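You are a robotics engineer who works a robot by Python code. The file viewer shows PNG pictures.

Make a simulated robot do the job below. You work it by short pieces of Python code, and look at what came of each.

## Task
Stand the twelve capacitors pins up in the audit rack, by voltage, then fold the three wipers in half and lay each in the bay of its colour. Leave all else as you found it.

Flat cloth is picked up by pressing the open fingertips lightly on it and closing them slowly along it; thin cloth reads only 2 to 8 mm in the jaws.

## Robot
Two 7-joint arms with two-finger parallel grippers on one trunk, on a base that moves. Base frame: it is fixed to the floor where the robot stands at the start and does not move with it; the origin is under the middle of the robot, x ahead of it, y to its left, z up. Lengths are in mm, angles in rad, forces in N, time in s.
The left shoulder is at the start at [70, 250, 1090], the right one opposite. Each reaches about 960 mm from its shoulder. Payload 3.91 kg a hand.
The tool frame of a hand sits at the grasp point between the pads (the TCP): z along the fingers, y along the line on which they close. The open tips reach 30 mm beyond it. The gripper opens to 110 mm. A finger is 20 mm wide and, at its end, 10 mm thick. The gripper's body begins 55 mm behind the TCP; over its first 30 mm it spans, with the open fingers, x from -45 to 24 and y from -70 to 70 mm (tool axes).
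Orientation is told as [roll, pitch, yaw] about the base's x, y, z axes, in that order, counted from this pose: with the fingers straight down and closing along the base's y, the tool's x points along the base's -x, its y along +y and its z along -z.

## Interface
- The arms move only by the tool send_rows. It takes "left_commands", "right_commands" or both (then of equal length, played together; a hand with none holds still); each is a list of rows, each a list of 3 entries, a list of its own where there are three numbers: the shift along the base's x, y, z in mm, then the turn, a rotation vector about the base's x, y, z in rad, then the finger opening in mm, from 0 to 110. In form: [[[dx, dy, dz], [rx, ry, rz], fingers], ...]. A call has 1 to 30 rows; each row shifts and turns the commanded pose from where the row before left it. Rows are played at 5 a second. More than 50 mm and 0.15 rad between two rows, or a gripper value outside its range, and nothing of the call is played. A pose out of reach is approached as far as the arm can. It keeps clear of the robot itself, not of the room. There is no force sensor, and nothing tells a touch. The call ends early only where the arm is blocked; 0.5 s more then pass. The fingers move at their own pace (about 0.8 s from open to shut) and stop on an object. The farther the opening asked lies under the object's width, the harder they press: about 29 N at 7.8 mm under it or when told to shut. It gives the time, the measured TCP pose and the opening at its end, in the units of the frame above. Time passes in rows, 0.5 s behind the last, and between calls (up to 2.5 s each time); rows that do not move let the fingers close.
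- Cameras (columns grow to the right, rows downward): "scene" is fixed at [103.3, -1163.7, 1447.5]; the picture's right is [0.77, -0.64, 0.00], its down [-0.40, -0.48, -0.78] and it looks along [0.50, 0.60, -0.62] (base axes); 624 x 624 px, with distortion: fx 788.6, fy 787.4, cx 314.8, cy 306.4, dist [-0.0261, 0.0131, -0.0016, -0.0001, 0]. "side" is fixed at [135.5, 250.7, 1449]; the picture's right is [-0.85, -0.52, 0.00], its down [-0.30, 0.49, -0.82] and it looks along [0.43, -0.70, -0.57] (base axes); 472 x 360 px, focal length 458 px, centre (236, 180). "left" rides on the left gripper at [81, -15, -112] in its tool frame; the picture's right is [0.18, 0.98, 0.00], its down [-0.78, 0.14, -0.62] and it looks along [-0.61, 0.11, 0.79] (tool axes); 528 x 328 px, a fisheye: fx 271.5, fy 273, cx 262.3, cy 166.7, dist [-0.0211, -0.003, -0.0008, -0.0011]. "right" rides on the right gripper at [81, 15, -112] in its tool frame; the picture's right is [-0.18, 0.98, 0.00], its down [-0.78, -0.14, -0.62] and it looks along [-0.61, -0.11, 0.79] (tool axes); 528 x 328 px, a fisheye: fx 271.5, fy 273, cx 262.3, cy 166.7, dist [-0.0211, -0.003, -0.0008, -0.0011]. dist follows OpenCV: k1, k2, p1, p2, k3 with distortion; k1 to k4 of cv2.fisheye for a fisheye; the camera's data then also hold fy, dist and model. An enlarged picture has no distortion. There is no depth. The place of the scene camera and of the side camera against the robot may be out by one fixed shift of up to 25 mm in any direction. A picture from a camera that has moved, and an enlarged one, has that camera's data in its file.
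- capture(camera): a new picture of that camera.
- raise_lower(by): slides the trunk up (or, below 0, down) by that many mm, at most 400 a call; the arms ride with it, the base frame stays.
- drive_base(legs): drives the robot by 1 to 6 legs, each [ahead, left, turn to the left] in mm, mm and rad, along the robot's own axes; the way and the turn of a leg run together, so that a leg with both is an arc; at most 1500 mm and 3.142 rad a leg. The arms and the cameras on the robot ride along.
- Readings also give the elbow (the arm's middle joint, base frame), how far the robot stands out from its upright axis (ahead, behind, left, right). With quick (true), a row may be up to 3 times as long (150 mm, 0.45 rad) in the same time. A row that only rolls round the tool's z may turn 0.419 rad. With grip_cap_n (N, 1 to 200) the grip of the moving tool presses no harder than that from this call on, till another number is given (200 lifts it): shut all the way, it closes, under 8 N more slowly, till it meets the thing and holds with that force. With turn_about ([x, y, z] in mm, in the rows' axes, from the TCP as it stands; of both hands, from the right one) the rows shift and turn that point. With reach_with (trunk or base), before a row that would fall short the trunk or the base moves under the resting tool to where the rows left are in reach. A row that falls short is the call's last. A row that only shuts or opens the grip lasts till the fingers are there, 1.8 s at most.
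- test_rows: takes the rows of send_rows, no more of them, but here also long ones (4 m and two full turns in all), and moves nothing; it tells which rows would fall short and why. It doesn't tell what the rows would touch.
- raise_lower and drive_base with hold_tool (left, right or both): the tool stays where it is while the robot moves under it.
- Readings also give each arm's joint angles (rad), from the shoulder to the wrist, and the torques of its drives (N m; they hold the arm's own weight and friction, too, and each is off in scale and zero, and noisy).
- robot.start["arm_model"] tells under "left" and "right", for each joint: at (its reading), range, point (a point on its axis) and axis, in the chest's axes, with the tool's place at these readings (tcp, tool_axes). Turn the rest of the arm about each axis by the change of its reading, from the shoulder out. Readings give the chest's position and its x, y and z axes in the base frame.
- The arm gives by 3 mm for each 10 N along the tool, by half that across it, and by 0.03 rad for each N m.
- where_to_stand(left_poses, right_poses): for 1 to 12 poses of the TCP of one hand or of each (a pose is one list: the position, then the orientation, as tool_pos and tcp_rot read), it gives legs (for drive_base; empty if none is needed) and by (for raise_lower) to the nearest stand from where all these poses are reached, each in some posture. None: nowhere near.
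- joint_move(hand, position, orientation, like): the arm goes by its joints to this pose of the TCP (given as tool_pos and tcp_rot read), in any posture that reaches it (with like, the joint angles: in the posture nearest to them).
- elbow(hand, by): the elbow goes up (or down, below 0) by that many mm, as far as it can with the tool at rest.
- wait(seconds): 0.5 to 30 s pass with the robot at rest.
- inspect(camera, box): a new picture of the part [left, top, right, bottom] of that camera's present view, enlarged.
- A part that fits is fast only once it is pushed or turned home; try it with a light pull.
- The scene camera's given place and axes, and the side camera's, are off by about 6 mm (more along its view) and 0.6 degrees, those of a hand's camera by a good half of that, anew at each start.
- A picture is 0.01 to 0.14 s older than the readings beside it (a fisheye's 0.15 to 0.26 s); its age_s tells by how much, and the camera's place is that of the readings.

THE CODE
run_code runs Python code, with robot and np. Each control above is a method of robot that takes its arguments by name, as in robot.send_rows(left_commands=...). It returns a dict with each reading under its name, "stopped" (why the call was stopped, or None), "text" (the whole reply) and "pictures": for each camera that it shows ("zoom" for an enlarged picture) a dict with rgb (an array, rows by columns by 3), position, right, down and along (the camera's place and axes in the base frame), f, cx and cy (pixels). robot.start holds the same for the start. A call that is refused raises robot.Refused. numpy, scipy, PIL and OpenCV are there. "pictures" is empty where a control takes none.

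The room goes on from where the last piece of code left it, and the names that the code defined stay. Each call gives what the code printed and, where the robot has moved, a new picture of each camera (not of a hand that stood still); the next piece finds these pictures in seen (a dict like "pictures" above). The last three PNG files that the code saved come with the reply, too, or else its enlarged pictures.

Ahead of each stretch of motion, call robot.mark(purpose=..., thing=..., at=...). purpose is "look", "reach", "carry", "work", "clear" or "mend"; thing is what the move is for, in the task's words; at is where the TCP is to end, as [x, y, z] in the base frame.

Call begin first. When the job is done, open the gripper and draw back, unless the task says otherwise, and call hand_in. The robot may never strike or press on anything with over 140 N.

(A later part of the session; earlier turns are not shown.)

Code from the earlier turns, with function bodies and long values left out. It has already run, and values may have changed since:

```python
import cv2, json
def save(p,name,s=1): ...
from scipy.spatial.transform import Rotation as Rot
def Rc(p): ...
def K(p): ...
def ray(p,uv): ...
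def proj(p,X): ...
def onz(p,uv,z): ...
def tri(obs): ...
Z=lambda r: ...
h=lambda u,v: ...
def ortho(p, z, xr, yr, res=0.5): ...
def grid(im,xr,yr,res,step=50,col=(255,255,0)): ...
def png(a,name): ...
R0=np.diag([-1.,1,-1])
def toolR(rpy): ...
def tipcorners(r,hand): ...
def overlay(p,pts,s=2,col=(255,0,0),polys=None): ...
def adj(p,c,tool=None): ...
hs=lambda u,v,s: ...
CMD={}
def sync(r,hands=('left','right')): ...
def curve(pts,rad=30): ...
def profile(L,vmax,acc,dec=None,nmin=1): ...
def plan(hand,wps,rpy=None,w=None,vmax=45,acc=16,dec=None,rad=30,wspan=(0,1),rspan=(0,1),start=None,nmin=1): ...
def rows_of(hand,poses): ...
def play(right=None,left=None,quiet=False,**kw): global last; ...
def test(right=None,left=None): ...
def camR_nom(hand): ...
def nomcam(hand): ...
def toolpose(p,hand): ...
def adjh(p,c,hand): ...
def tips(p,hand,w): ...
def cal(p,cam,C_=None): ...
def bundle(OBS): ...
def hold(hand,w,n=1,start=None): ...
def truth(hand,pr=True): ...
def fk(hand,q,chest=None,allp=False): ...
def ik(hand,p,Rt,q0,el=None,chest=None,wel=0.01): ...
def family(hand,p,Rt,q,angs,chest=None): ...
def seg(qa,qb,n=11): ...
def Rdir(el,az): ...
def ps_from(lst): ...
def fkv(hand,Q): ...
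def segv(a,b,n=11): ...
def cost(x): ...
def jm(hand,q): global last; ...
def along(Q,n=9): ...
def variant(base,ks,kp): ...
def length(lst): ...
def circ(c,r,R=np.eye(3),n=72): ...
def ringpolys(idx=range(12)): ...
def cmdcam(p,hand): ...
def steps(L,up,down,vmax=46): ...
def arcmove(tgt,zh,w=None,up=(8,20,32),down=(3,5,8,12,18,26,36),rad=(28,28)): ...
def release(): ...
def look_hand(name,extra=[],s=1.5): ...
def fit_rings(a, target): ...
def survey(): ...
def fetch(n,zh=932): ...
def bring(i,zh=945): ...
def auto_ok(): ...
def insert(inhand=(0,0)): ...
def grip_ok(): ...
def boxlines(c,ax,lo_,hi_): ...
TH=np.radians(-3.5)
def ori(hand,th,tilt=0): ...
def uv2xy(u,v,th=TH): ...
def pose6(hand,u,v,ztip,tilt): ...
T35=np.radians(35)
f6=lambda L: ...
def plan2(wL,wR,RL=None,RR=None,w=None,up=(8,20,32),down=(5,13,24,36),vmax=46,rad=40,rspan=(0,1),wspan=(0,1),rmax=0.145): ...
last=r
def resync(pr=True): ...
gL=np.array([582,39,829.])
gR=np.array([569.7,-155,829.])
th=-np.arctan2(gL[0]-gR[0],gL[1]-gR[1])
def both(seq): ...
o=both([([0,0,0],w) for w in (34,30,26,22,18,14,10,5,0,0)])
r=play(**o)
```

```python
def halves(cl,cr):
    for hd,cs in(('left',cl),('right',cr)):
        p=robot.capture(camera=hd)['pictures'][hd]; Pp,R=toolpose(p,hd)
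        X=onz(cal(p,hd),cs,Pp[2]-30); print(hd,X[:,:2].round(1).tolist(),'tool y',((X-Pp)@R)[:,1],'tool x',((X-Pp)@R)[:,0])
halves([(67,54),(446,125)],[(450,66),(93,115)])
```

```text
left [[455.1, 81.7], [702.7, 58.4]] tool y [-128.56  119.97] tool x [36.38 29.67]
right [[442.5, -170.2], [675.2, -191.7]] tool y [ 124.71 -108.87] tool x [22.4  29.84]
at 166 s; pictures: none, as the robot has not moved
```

```python
ST={}
def state():
    tl=CMD['left']['p']+CMD['left']['R'].apply([0,0,-30]); tr=CMD['right']['p']+CMD['right']['R'].apply([0,0,-30])
    d=tl-tr; th=-np.arctan2(d[0],d[1]); dz=CMD['right']['R'].apply([0,0,-1.])
    return dict(M=(tl+tr)/2,half=np.hypot(d[0],d[1])/2,th=th,tilt=np.arctan2(dz[0]*np.cos(th)+dz[1]*np.sin(th),-dz[2]),w=CMD['right']['w'],dz=d[2]/2)
def poses(seq):
    o={'left':[],'right':[]}
    for s in seq:
        for hd,sg in(('left',1),('right',-1)):
            R=ori(hd,s['th'],s['tilt']); tip=s['M']+sg*np.array([-np.sin(s['th'])*s['half'],np.cos(s['th'])*s['half'],s.get('dz',0)])
            o[hd].append(dict(p=tip-R.apply([0,0,-30]),R=R,w=s['w']))
    return o
def flow(wps,rad=60,up=(6,14,24,34),down=(4,9,16,25,34),vmax=42,span=(0,1),wspan=(0,1),**end):
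    s0=state(); cv=curve([s0['M']]+list(wps),rad); sl=np.r_[0,np.cumsum(np.linalg.norm(np.diff(cv,axis=0),axis=1))]; seq=[]
    for u in steps(sl[-1],up,down,vmax):
        f=np.clip((u-span[0])/(span[1]-span[0]),0,1); fw=np.clip((u-wspan[0])/(wspan[1]-wspan[0]),0,1); s=dict(s0)
        s['M']=np.array([np.interp(u*sl[-1],sl,cv[:,j]) for j in range(3)])
        for k,v in end.items(): s[k]=s0[k]+(v-s0[k])*(fw if k=='w' else f)
        seq.append(s)
    return seq
U=lambda u,v,z:np.r_[uv2xy(u,v),z]
s0=state(); print(s0)
BV=-14
seq=flow([s0['M']+[0,0,185],U(1020,BV,975)],rad=70,span=(0.35,1),tilt=T35,th=TH)
o=poses(seq); tx=test(**o); print(len(seq),tx)
if 'every row' in tx:
    robot.mark(purpose='work',thing='pink wiper',at=o['right'][-1]['p'].tolist())
    r=play(**o); print(r['left_elbow'],r['right_elbow'])
    a=Z(robot.inspect(camera='scene',box=[150,0,350,170]))
```

```text
{'M': array([575.85, -58.  , 797.5 ]), 'half': np.float64(97.19476580557206), 'th': np.float64(-0.06331731118214454), 'tilt': np.float64(-1.3869233937944896e-19), 'w': 0, 'dz': np.float64(0.0)}
20 every row is in reach
right t 170.3 n 20 cmd [ 994.13 -172.21  999.57] pos [994.9, -172.6, 1001.8] rot [-0.608, -0.002, 1.513] w 2.1 stopped None
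left t 170.3 n 20 cmd [1006.     21.82  999.57] pos [1007.1, 20.3, 999.2] rot [0.609, 0.001, -1.632] w 2.0 stopped None
[611.0, 264.1, 1206.5] [591.6, -395.4, 1181.2]
at 170 s; pictures: scene, right, left, side, 263_zoom.png
```

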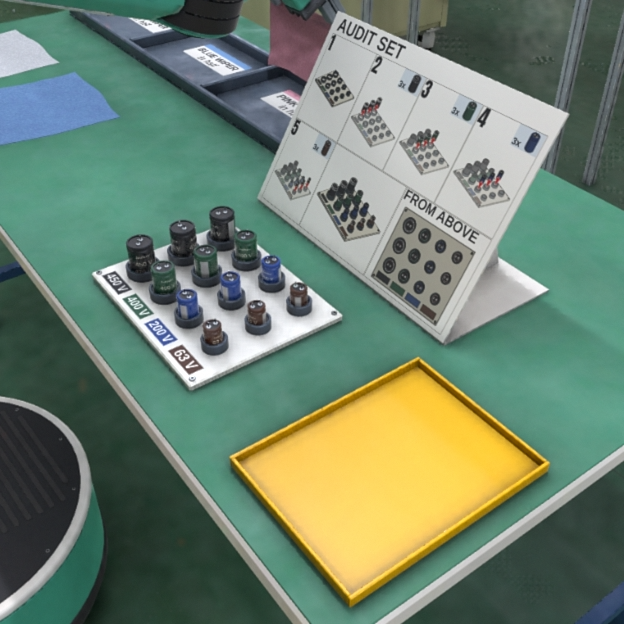

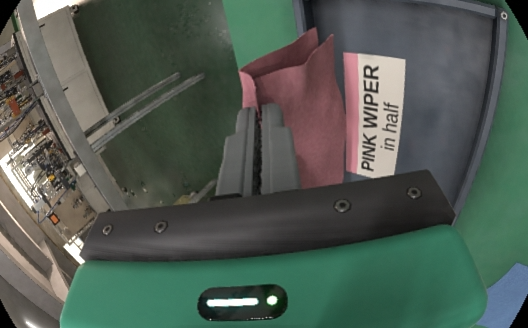

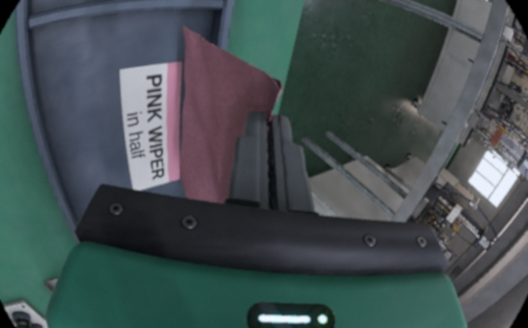

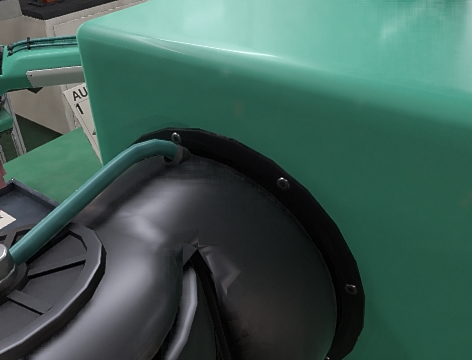

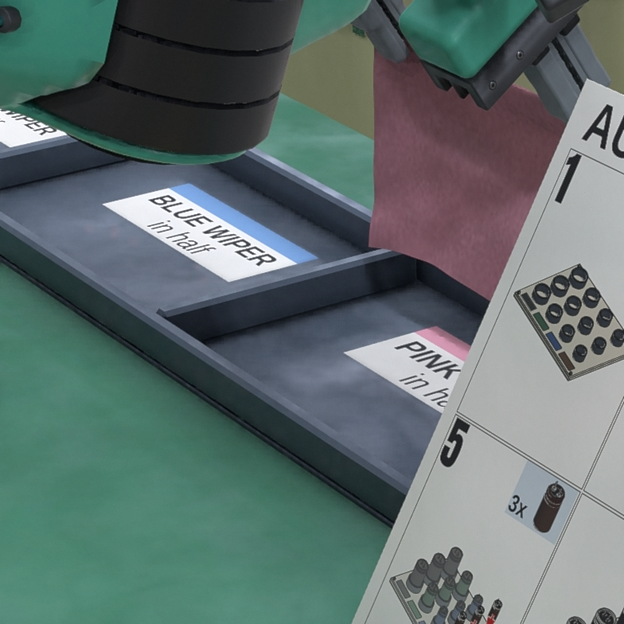

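```python
pL=cal(seen['left'],'left'); pR=cal(seen['right'],'right'); sz=cal(a,'scene')
def touv(X): X=np.atleast_2d(X); return np.c_[X[:,0]*np.cos(TH)+X[:,1]*np.sin(TH),-X[:,0]*np.sin(TH)+X[:,1]*np.cos(TH),X[:,2]]
X,e=tri([(pL,(184,26)),(sz,(369,246))]); print('low left corner',touv(X),e)
for nm,ul,ur in [('label NL',(119,69),(395,173)),('label NR',(133,191),(405,57)),('label FR',(181,181),(344,53))]:
    X,e=tri([(pL,ul),(pR,ur)]); print(nm,touv(X),e)
X,e=tri([(pL,(119,69)),(sz,(344,352))]); print('label NL scene',touv(X),e)
def orthouv(p,z,ur,vr,res=0.5):
    us=np.arange(ur[1],ur[0],-res); vs=np.arange(vr[1],vr[0],-res); Uu,Vv=np.meshgrid(us,vs,indexing='ij')
    xy=uv2xy(Uu,Vv); Pn=np.stack([xy[0],xy[1],np.full_like(Uu,z)],-1).reshape(-1,3)
    uv=proj(p,Pn).reshape(Uu.shape+(2,)).astype(np.float32); uv[(((Pn-p['position'])@p['along'])<=0).reshape(Uu.shape)]=-10
    return cv2.remap(np.ascontiguousarray(p['rgb']).astype(np.uint8),uv[...,0],uv[...,1],cv2.INTER_CUBIC)
def ov(p,z,ur,vr,res=0.6,step=50): return grid(orthouv(p,z,ur,vr,res),ur,vr,res,step)
ur,vr=(830,1110),(-200,180)
png(np.concatenate([np.concatenate([ov(q,z,ur,vr) for q in(pL,pR)],1) for z in(804,830)],0),'a.png')
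b=Z(robot.inspect(camera='right',box=[210,10,370,170]))
```

```text
low left corner [[1016.63  116.41  842.49]] [0.6, 0.6]
label NL [[962.35  63.82 787.13]] [1.4, 1.4]
label NR [[ 961.42 -103.26  799.5 ]] [0.6, 0.6]
label FR [[1030.07 -101.99  807.3 ]] [2.4, 2.4]
label NL scene [[962.62  68.24 801.92]] [0.7, 0.7]
at 170 s; pictures: a.png
```

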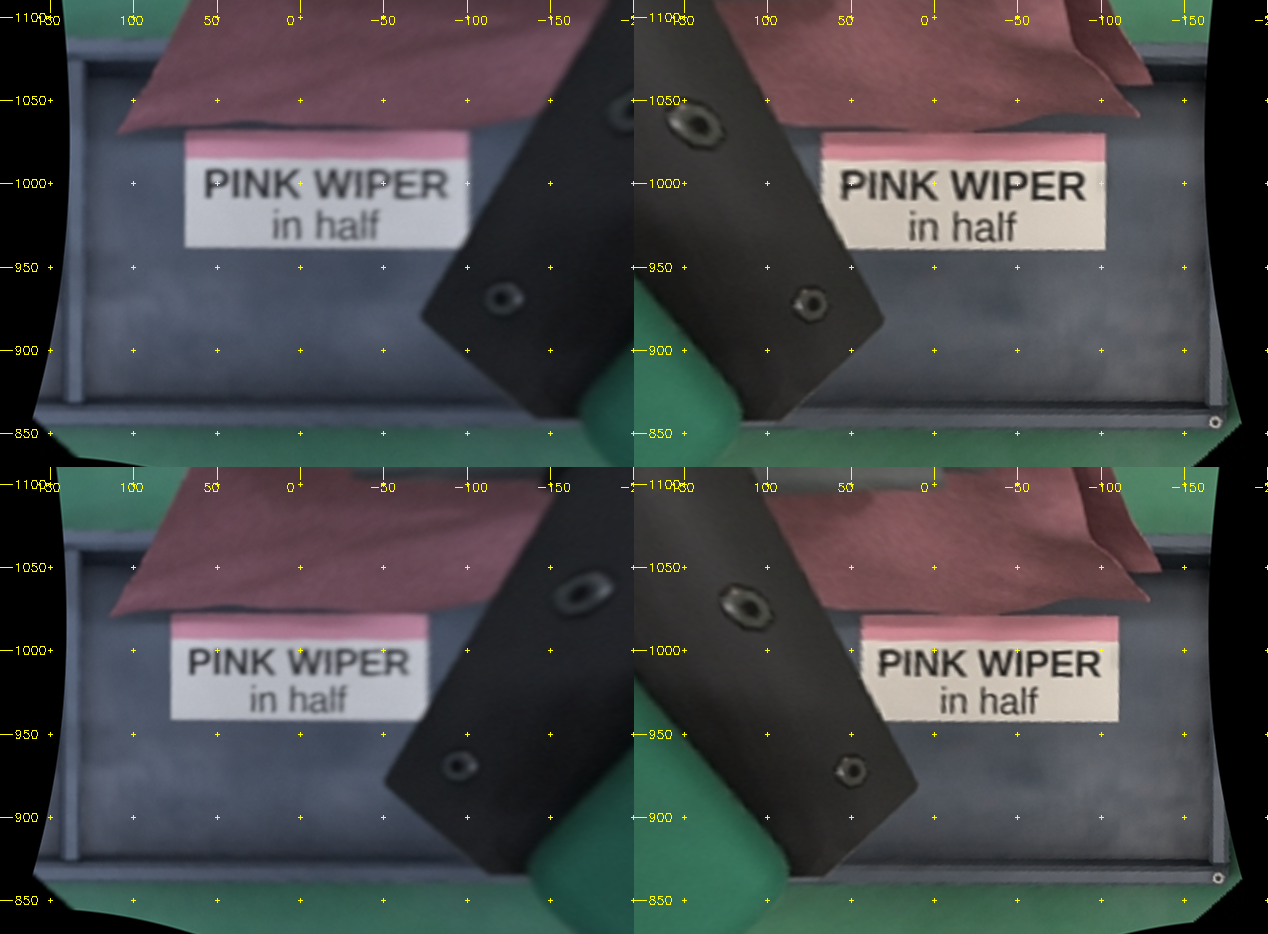

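```python
BV=-17
seq=flow([U(1041,BV,948),U(1018,BV,925),U(964,BV,874),U(913,BV,818)],rad=[14,20,30],up=(5,9),down=(4,8,12),vmax=14)
print(touv([s['M'] for s in seq]))
o=poses(seq); tx=test(**o); print(len(seq),tx)
if 'every row' in tx:
    robot.mark(purpose='carry',thing='pink wiper',at=o['right'][-1]['p'].tolist())
    r=play(**o); print(r['left_elbow'],r['right_elbow'])
    a=Z(robot.inspect(camera='scene',box=[190,30,330,170])); b=Z(robot.inspect(camera='right',box=[100,10,340,200])); c=Z(robot.inspect(camera='left',box=[190,10,430,200]))
```

```text
[[1022.95  -14.42  971.21]
 [1028.26  -15.18  964.38]
 [1035.68  -16.34  953.22]
 [1033.22  -16.98  940.56]
 [1023.82  -17.    930.87]
 [1014.14  -17.    921.45]
 [1004.37  -17.    912.12]
 [ 994.54  -17.    902.85]
 [ 984.73  -17.    893.57]
 [ 975.    -17.    884.19]
 [ 965.44  -17.    874.65]
 [ 956.03  -17.    864.95]
 [ 946.8   -17.    855.09]
 [ 937.69  -17.    845.11]
 [ 928.59  -17.    835.12]
 [ 920.8   -17.    826.56]
 [ 915.6   -17.    820.85]
 [ 913.    -17.    818.  ]]
18 every row is in reach
right t 174.5 n 18 cmd [ 887.15 -168.67  842.57] pos [887.3, -166.7, 843.0] rot [-0.608, -0.002, 1.513] w 2.1 stopped None
left t 174.5 n 18 cmd [899.02  25.36 842.57] pos [897.6, 25.2, 844.2] rot [0.609, 0.001, -1.632] w 2.0 stopped None
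[572.3, 309.1, 1121.4] [541.9, -432.9, 1094.9]
at 174 s; pictures: scene, right, left, side, 268_zoom.png, 269_zoom.png, 270_zoom.png
```

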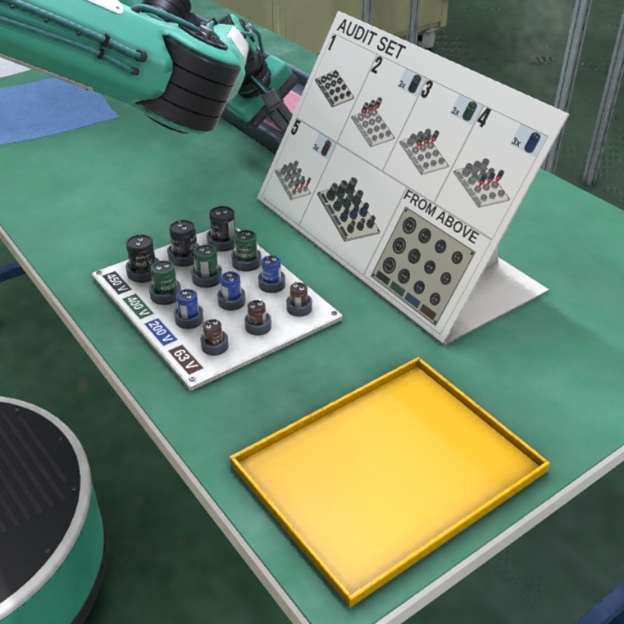

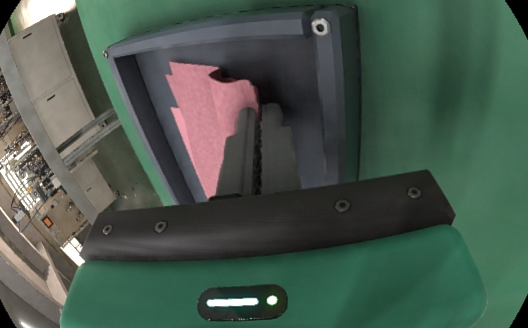

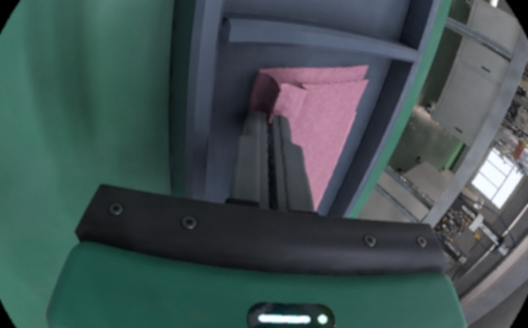

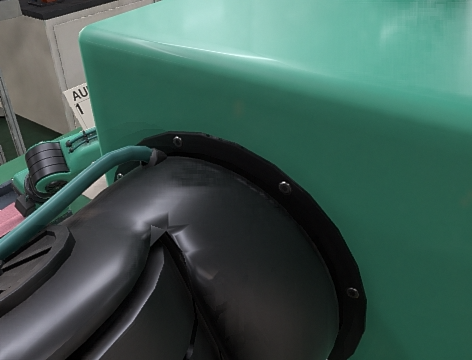

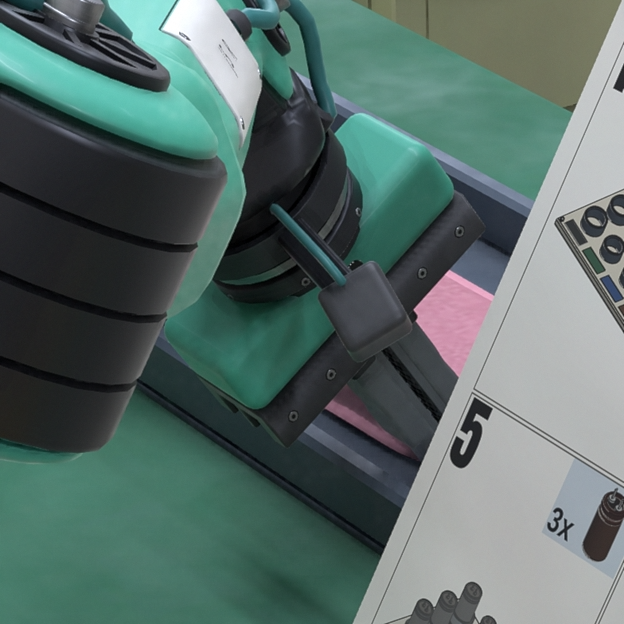

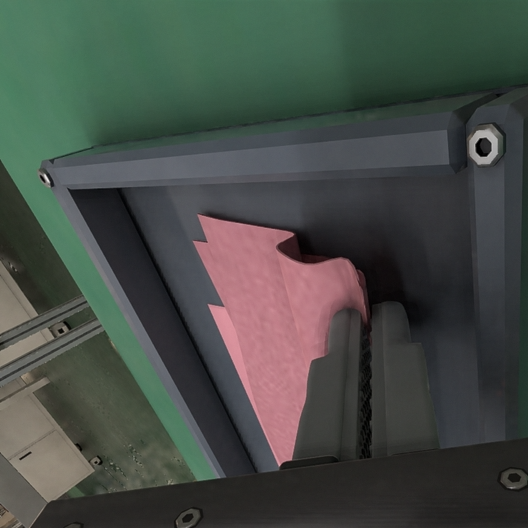

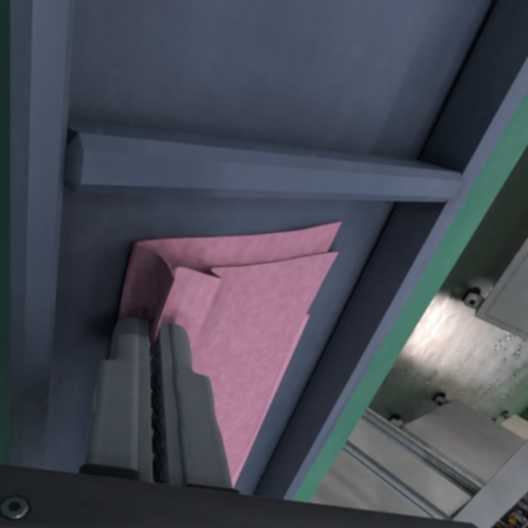

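```python
pL=cal(seen['left'],'left'); pR=cal(seen['right'],'right'); bz=cal(b,'right'); cz=cal(c,'left')
print('right top',touv(onz(bz,[(198,214)],807)),'bottom',touv(onz(bz,[(193,241)],805)),'label',touv(onz(bz,[(207,304)],804)))
print('left bottom',touv(onz(cz,[(342,221),(134,243)],805)),'top',touv(onz(cz,[(338,252)],807)),'label',touv(onz(cz,[(310,313)],804)))
ur,vr=(850,1090),(-190,160)
png(np.concatenate([ov(q,805,ur,vr,0.55,25) for q in(pL,pR)],1),'a.png')
```

```text
right top [[1002.9  -148.78  807.  ]] bottom [[1017.84 -136.09  805.  ]] label [[1030.73 -102.52  804.  ]]
left bottom [[1022.28  115.06  805.  ]
 [ 909.52  109.89  805.  ]] top [[1026.51  101.58  807.  ]] label [[1030.72   68.06  804.  ]]
at 174 s; pictures: a.png
```

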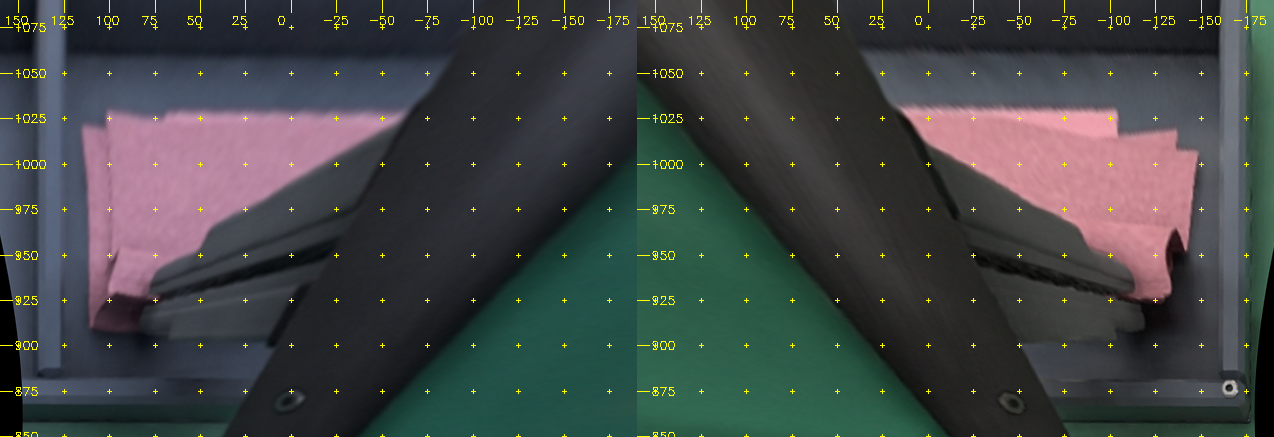

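```python
def step_to(lst):
    s0=state(); out=[]
    for u,z,w in lst: s=dict(s0); s['M']=U(u,BV,z); s['w']=w; out.append(s)
    return out
robot.mark(purpose='work',thing='pink wiper',at=(U(899,BV-97,835)+[-17,0,25]).tolist())
r=play(**poses(step_to([(909,822,0),(903,829,0),(899,835,0)])))
b=Z(robot.inspect(camera='right',box=[100,10,340,200])); c=Z(robot.inspect(camera='left',box=[190,10,430,200]))
```

```text
right t 175.6 n 3 cmd [ 873.18 -167.81  859.57] pos [873.2, -169.4, 860.0] rot [-0.608, -0.004, 1.513] w 2.1 stopped None
left t 175.6 n 3 cmd [885.04  26.21 859.57] pos [884.0, 24.3, 860.4] rot [0.609, 0.001, -1.633] w 2.0 stopped None
at 176 s; pictures: scene, right, left, side, 273_zoom.png, 274_zoom.png
```

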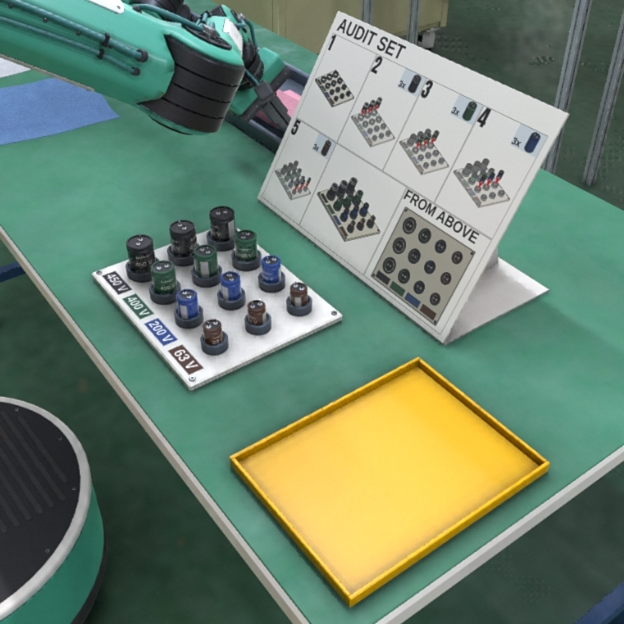

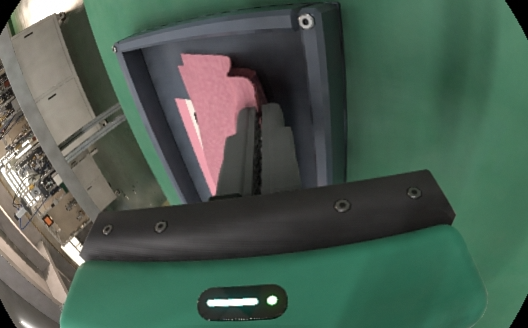

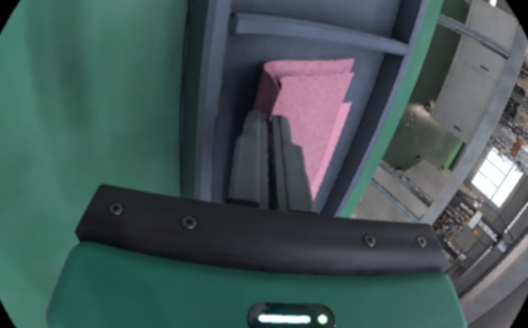

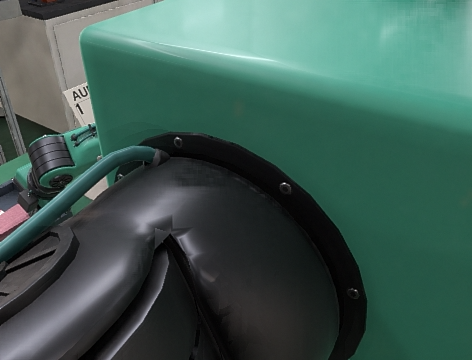

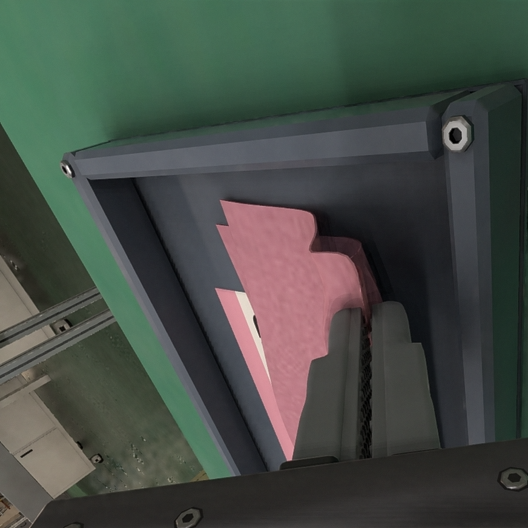

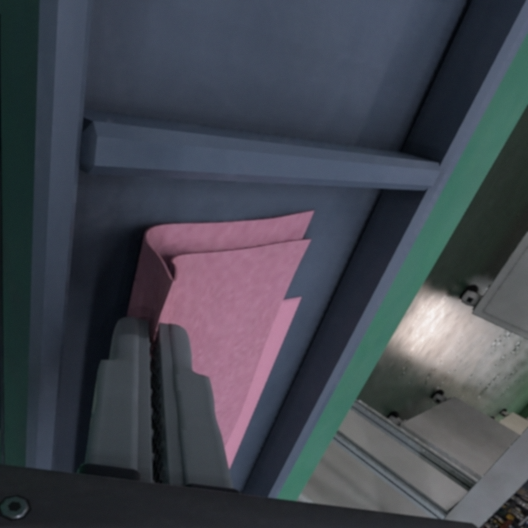

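```python
pL=cal(seen['left'],'left'); pR=cal(seen['right'],'right'); bz=cal(b,'right'); cz=cal(c,'left')
print('right top',touv(onz(bz,[(219,200)],807)),'bottom',touv(onz(bz,[(216,225)],805)),'label',touv(onz(bz,[(216,289)],804)))
print('left bottom',touv(onz(cz,[(314,211),(146,232)],805)),'top',touv(onz(cz,[(311,239)],807)),'label',touv(onz(cz,[(301,297)],804)))
png(np.concatenate([ov(q,805,ur,vr,0.55,25) for q in(pL,pR)],1),'a.png')
a=Z(robot.inspect(camera='scene',box=[235,65,320,150])); save(a,'b.png',1.3)
a2=Z(robot.inspect(camera='side',box=[0,170,80,250])); save(a2,'c.png',1.5)
```

```text
right top [[ 994.53 -150.22  807.  ]] bottom [[1006.36 -138.4   805.  ]] label [[1029.59 -102.97  804.  ]]
left bottom [[1011.81  113.65  805.  ]
 [ 914.72  106.47  805.  ]] top [[1015.12  101.13  807.  ]] label [[1032.03   67.26  804.  ]]
at 176 s; pictures: a.png, b.png, c.png
```

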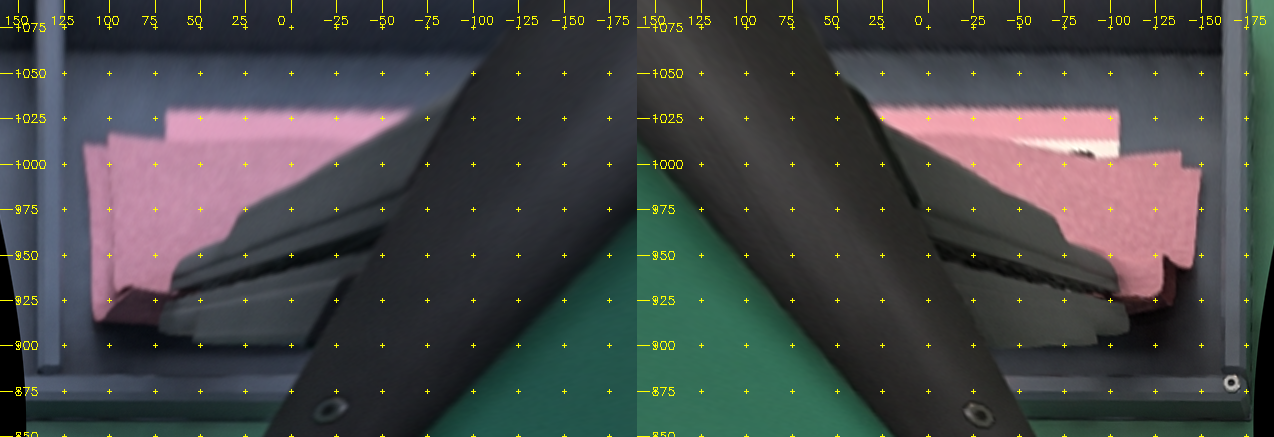

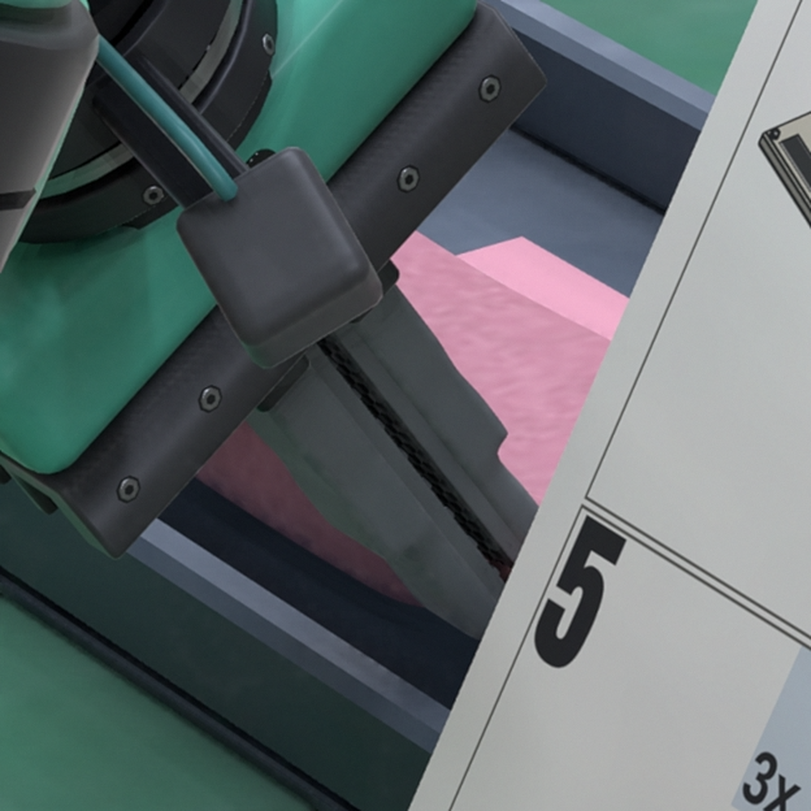

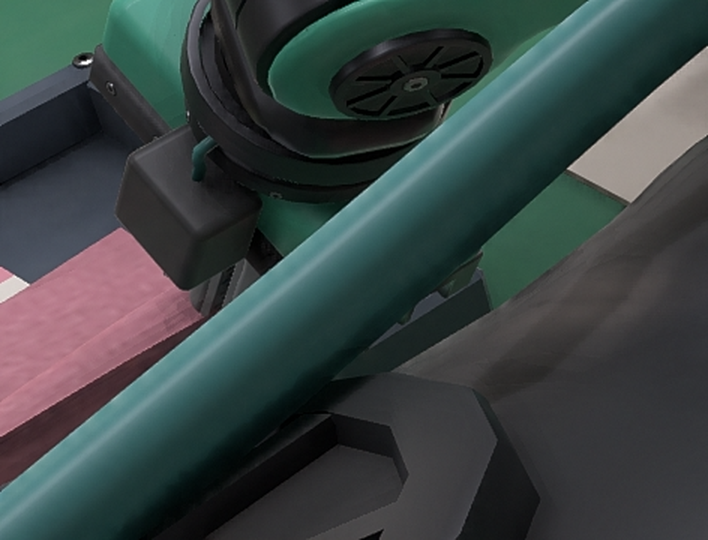

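```python
robot.mark(purpose='clear',thing='pink wiper',at=(U(865,BV-97,910)+[-17,0,25]).tolist())
r=play(**poses(step_to([(899,835,8),(899,835,15),(899,835,15),(896,840,16),(890,850,18),(881,866,22),(872,886,28),(866,904,34),(865,910,36)])))
pL=cal(robot.capture(camera='left')['pictures']['left'],'left'); pR=cal(robot.capture(camera='right')['pictures']['right'],'right')
png(np.concatenate([ov(q,805,ur,vr,0.55,25) for q in(pL,pR)],1),'a.png')
a=Z(robot.inspect(camera='scene',box=[235,65,320,150])); save(a,'b.png',1.)
b=Z(robot.inspect(camera='right',box=[140,0,380,200])); save(b,'c.png',1.5)
```

```text
right t 178.8 n 9 cmd [ 839.24 -165.74  934.57] pos [840.0, -164.4, 934.1] rot [-0.61, 0.001, 1.512] w 36.3 stopped None
left t 178.8 n 9 cmd [851.11  28.29 934.57] pos [849.5, 27.2, 934.8] rot [0.612, -0.001, -1.632] w 35.8 stopped None
at 179 s; pictures: scene, right, left, side, a.png, b.png, c.png
```

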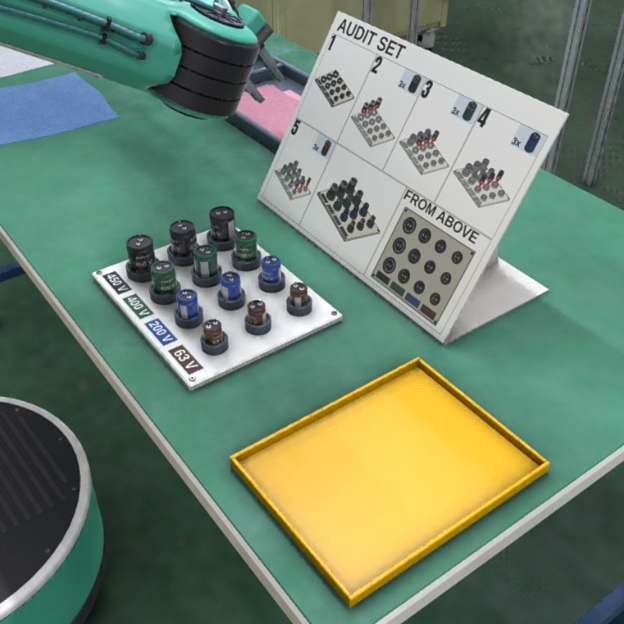

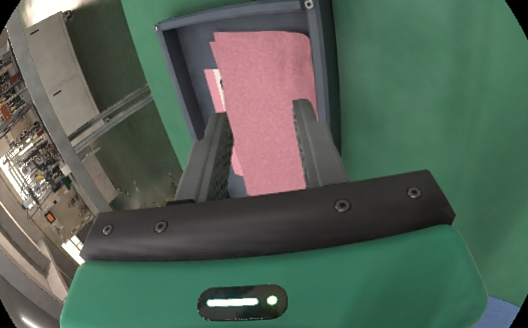

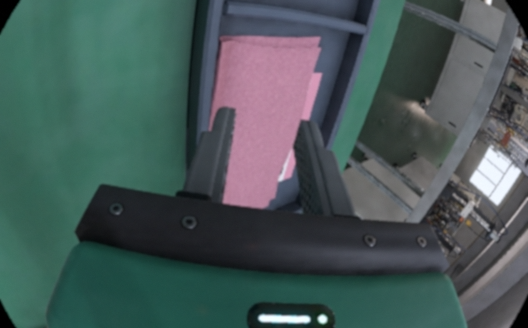

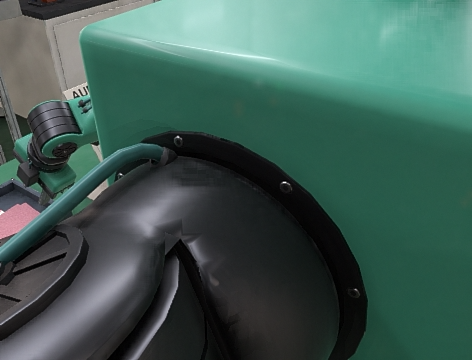

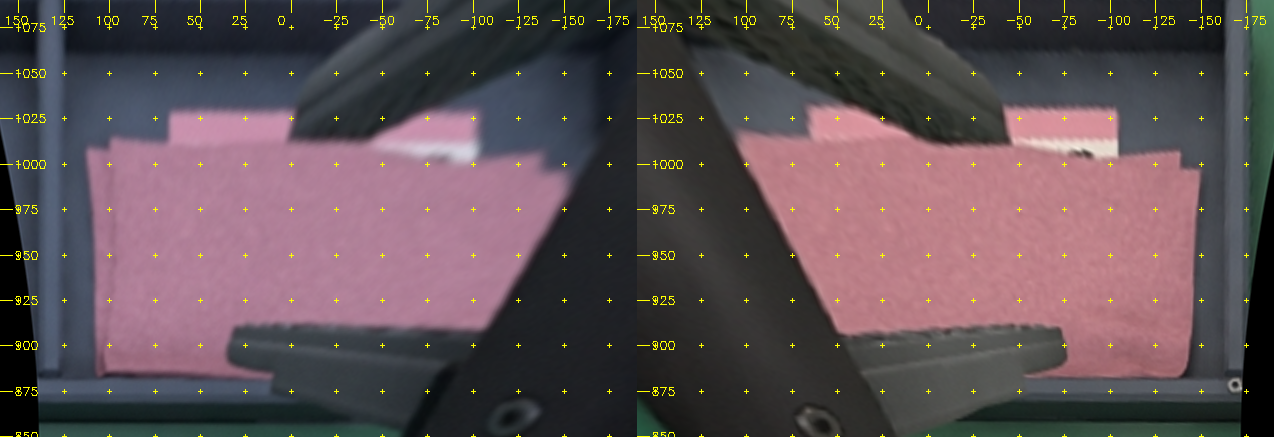

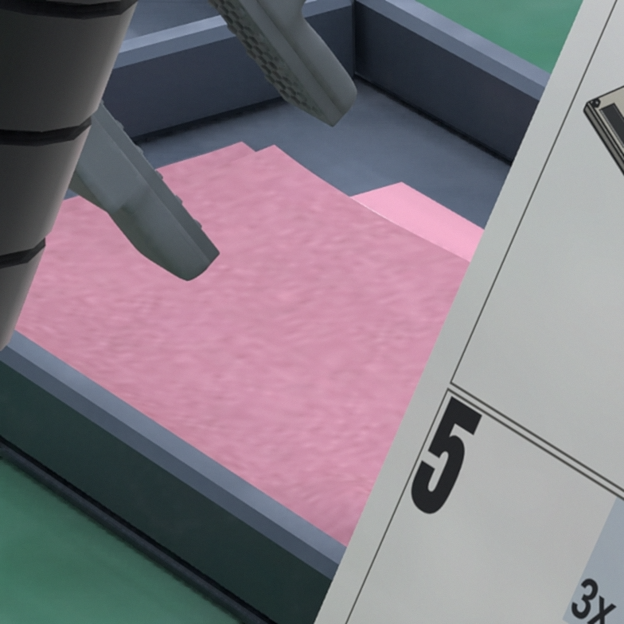

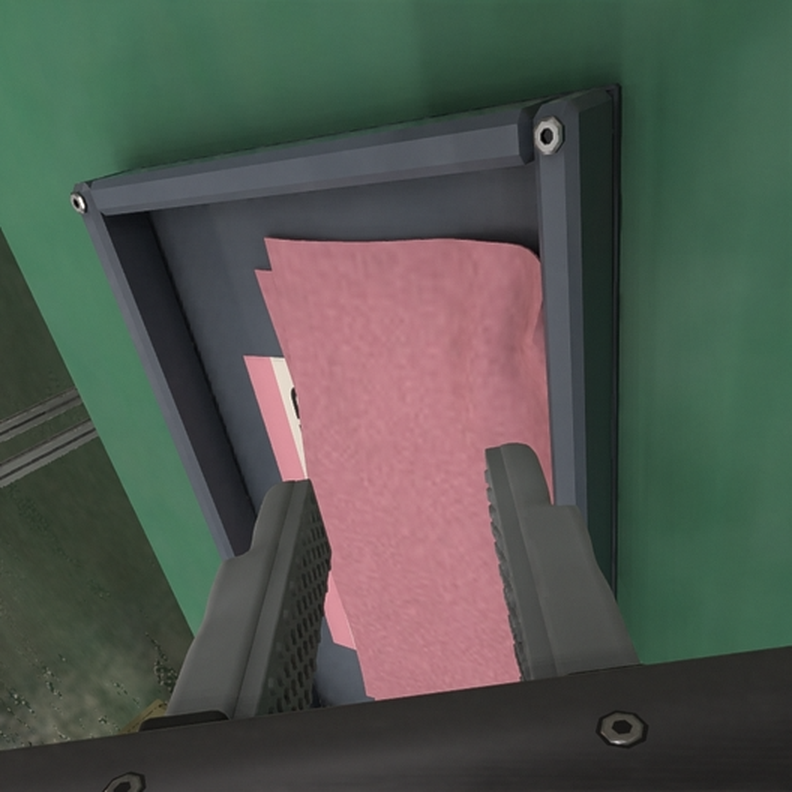

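```python
b=Z(robot.inspect(camera='right',box=[262,5,342,85])); c=Z(robot.inspect(camera='left',box=[185,5,265,85])); a2=Z(robot.inspect(camera='side',box=[0,185,60,245]))
pols=[np.array([U(870,v,z) for v in(-166,132)]) for z in(804,830)]
png(overlay(cal(b,'right'),None,1.5,polys=pols),'a.png'); png(overlay(cal(c,'left'),None,1.5,polys=pols),'b.png'); png(overlay(cal(a2,'side'),None,2,polys=pols),'c.png')
```

```text
at 179 s; pictures: a.png, b.png, c.png
```

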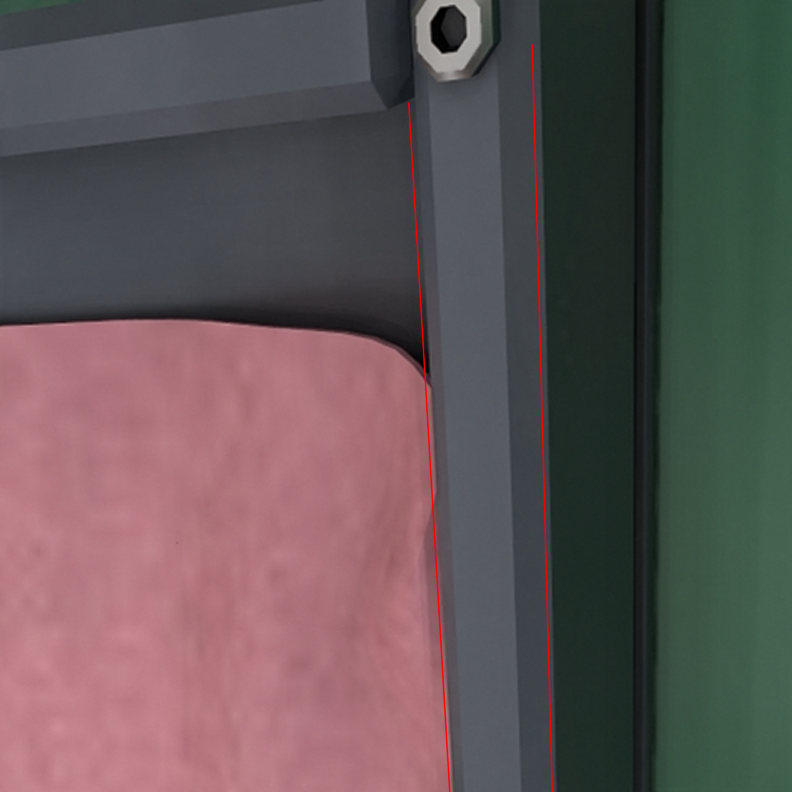

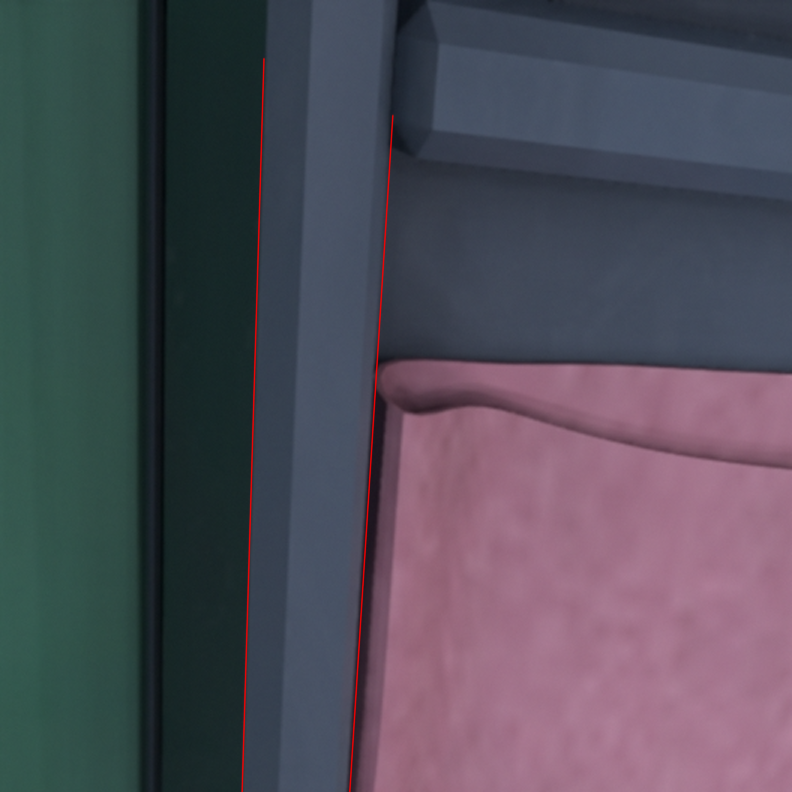

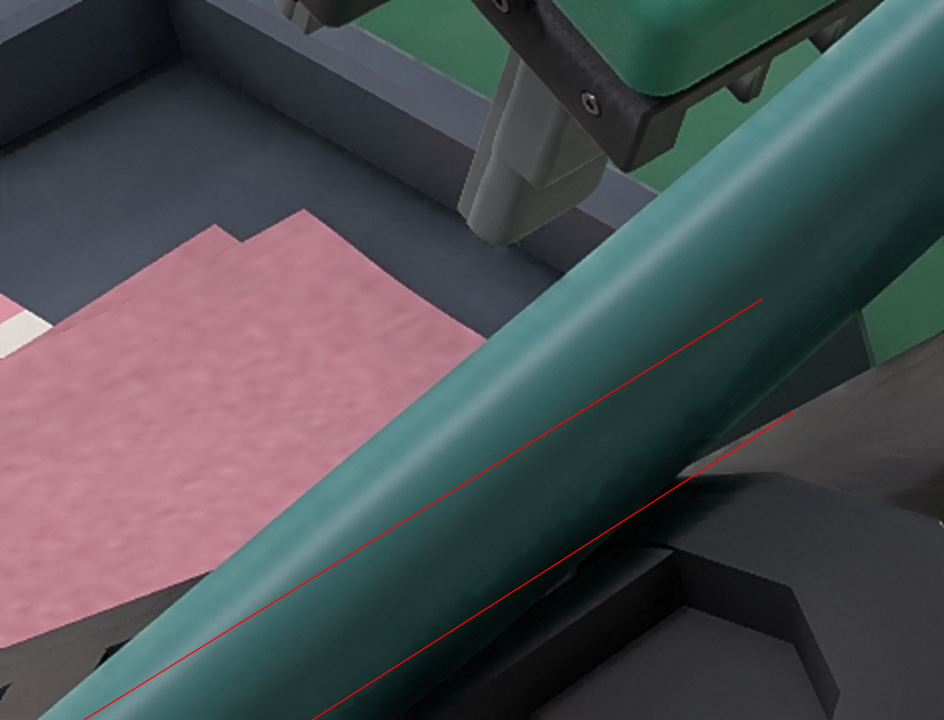

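```python
def drive(dx,dy):
    global last
    hd=last['robot x, y, heading'][2]; leg=[dx*np.cos(hd)+dy*np.sin(hd),-dx*np.sin(hd)+dy*np.cos(hd),0]
    r=robot.drive_base(legs=[[float(x) for x in leg]]); last=r; print(r['time'],r['robot x, y, heading'],r['stopped']); resync(); return r
robot.mark(purpose='reach',thing='blue wiper',at=[579,163,830])
r=drive(21,307)
assert not r['stopped'],r['text']
def fromcmd(seq):
    # blend the small difference between the real hand poses and the symmetric model out over the rows
    o=poses(seq); o0=poses([state()])
    for hd in o:
        dp=CMD[hd]['p']-o0[hd][0]['p']; dr=(CMD[hd]['R']*o0[hd][0]['R'].inv()).as_rotvec(); n=len(o[hd])
        for i,q in enumerate(o[hd]):
            f=1-(i+1)/n; q['p']=q['p']+dp*f; q['R']=Rot.from_rotvec(dr*f)*q['R']
    return o
seq=flow([np.array([591,259,905.])],up=(8,20,32),down=(6,15,26,36),vmax=45,tilt=0,th=np.radians(-7.3),w=50,half=97,dz=0)
o=fromcmd(seq); tx=test(**o); print(len(seq),tx)
if 'every row' in tx:
    r=play(**o)
    pL=cal(robot.capture(camera='left')['pictures']['left'],'left'); pR=cal(robot.capture(camera='right')['pictures']['right'],'right')
    xr,yr=(400,800),(70,450)
    png(np.concatenate([grid(ortho(q,801,xr,yr,0.6),xr,yr,0.6,25) for q in(pL,pR)],1),'a.png')
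```

```text
180.9 [171.5, 260.0, 0.0] None
left [868.48 333.71 935.67] [0.6116, 0.0009, -1.6239]
right [860.15 140.39 933.2 ] [-0.61, 0.0004, 1.5181]
11 every row is in reach
right t 184.1 n 11 cmd [578.67 162.79 935.  ] pos [578.5, 163.8, 935.9] rot [-0.001, 0.001, 1.447] w 49.4 stopped None
left t 184.1 n 11 cmd [603.33 355.21 935.  ] pos [604.4, 355.9, 933.1] rot [0.002, 0.0, -1.699] w 49.9 stopped None
at 184 s; pictures: scene, right, left, side, a.png
```

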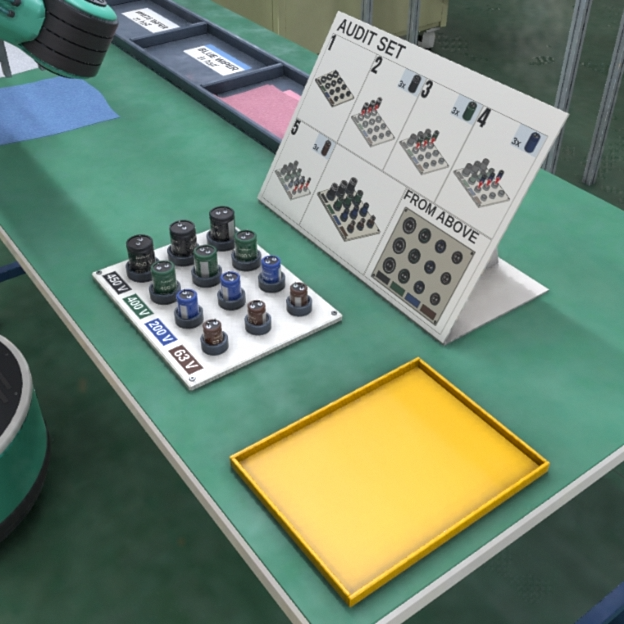

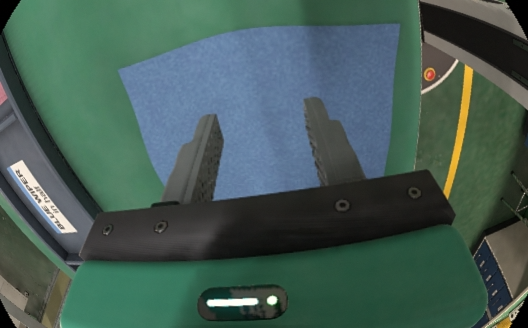

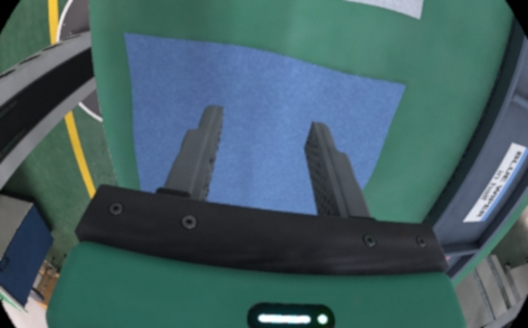

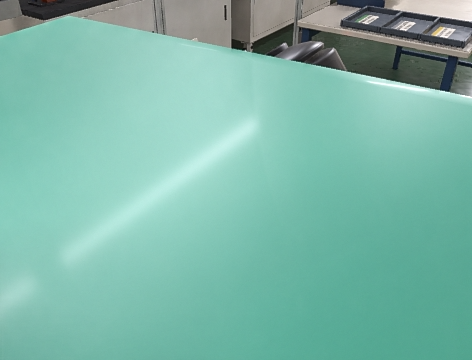

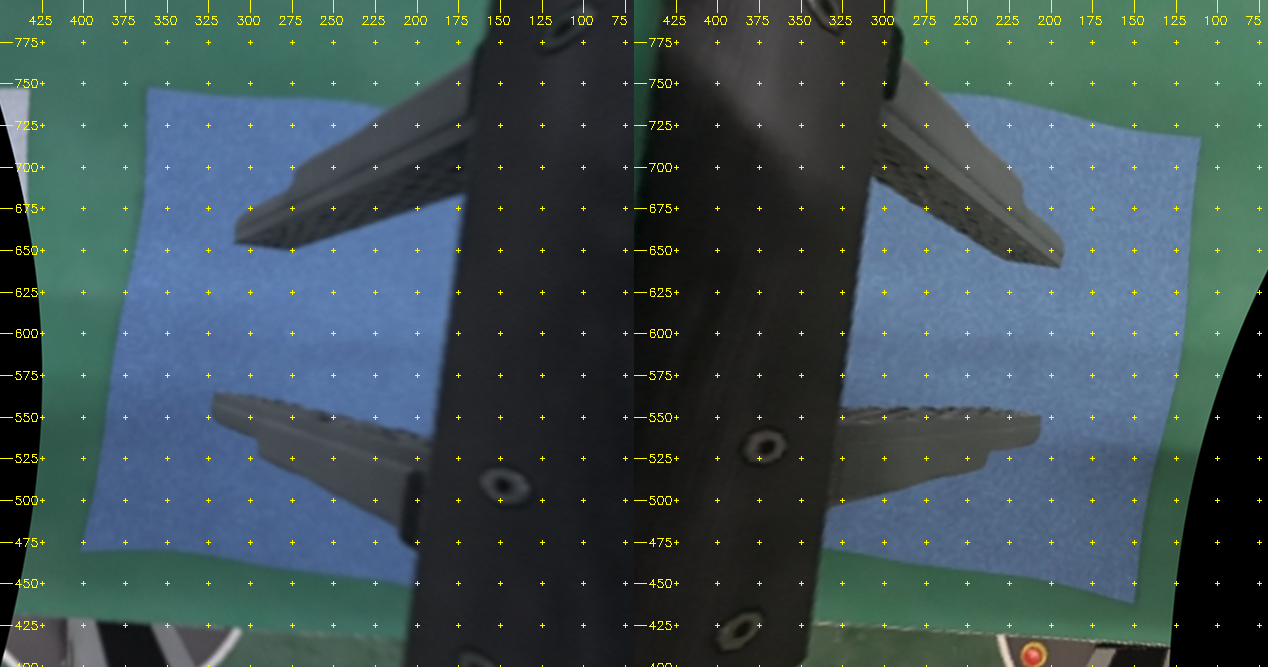

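```python
def softsync(k=0.6):
    for hd in('left','right'):
        p=robot.capture(camera=hd)['pictures'][hd]; Pp,R=toolpose(p,hd); e=(Pp+np.array(last[hd+'_tool_pos']))/2-CMD[hd]['p']; print(hd,'err',e)
        CMD[hd]['p']=CMD[hd]['p']+k*e
def pinch(name,gL,gR,z=827.8):
    gL=np.r_[gL,z]; gR=np.r_[gR,z]; th=-np.arctan2(gL[0]-gR[0],gL[1]-gR[1])
    o=plan2([gL+[0,0,45],gL],[gR+[0,0,45],gR],ori('left',th),ori('right',th),w=50,down=(2,3,6,12,20,30),rspan=(0,0.6))
    for hd in o: o[hd]+=[dict(o[hd][-1],w=w) for w in (50,50,46,42,38,34,30,26,22,18,14,10,5,0,0)]
    tx=test(**o); assert 'every row' in tx,tx
    robot.mark(purpose='reach',thing=name,at=gR.tolist())
    r=play(**o); print(r['left_joint torques'],r['right_joint torques'])
softsync()
pinch('blue wiper',[607.5,348.8],[582.3,152.8])
b=Z(robot.inspect(camera='right',box=[170,30,360,200])); c=Z(robot.inspect(camera='left',box=[170,30,360,200]))
```

```text
left err [ 0.72  1.32 -1.55]
right err [0.7  0.69 0.61]
right t 190.0 n 24 cmd [582.3 152.8 827.8] pos [581.8, 155.5, 831.2] rot [-0.003, 0.001, 1.448] w 2.1 stopped None
left t 190.0 n 24 cmd [607.5 348.8 827.8] pos [607.7, 349.4, 832.3] rot [0.006, 0.001, -1.704] w 2.0 stopped None
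[18.07, 1.86, 6.4, 2.83, -0.23, 0.04, -0.08] [14.22, 2.81, 5.09, 3.22, 0.17, 0.03, 0.14]
at 190 s; pictures: scene, right, left, side, 299_zoom.png, 300_zoom.png
```

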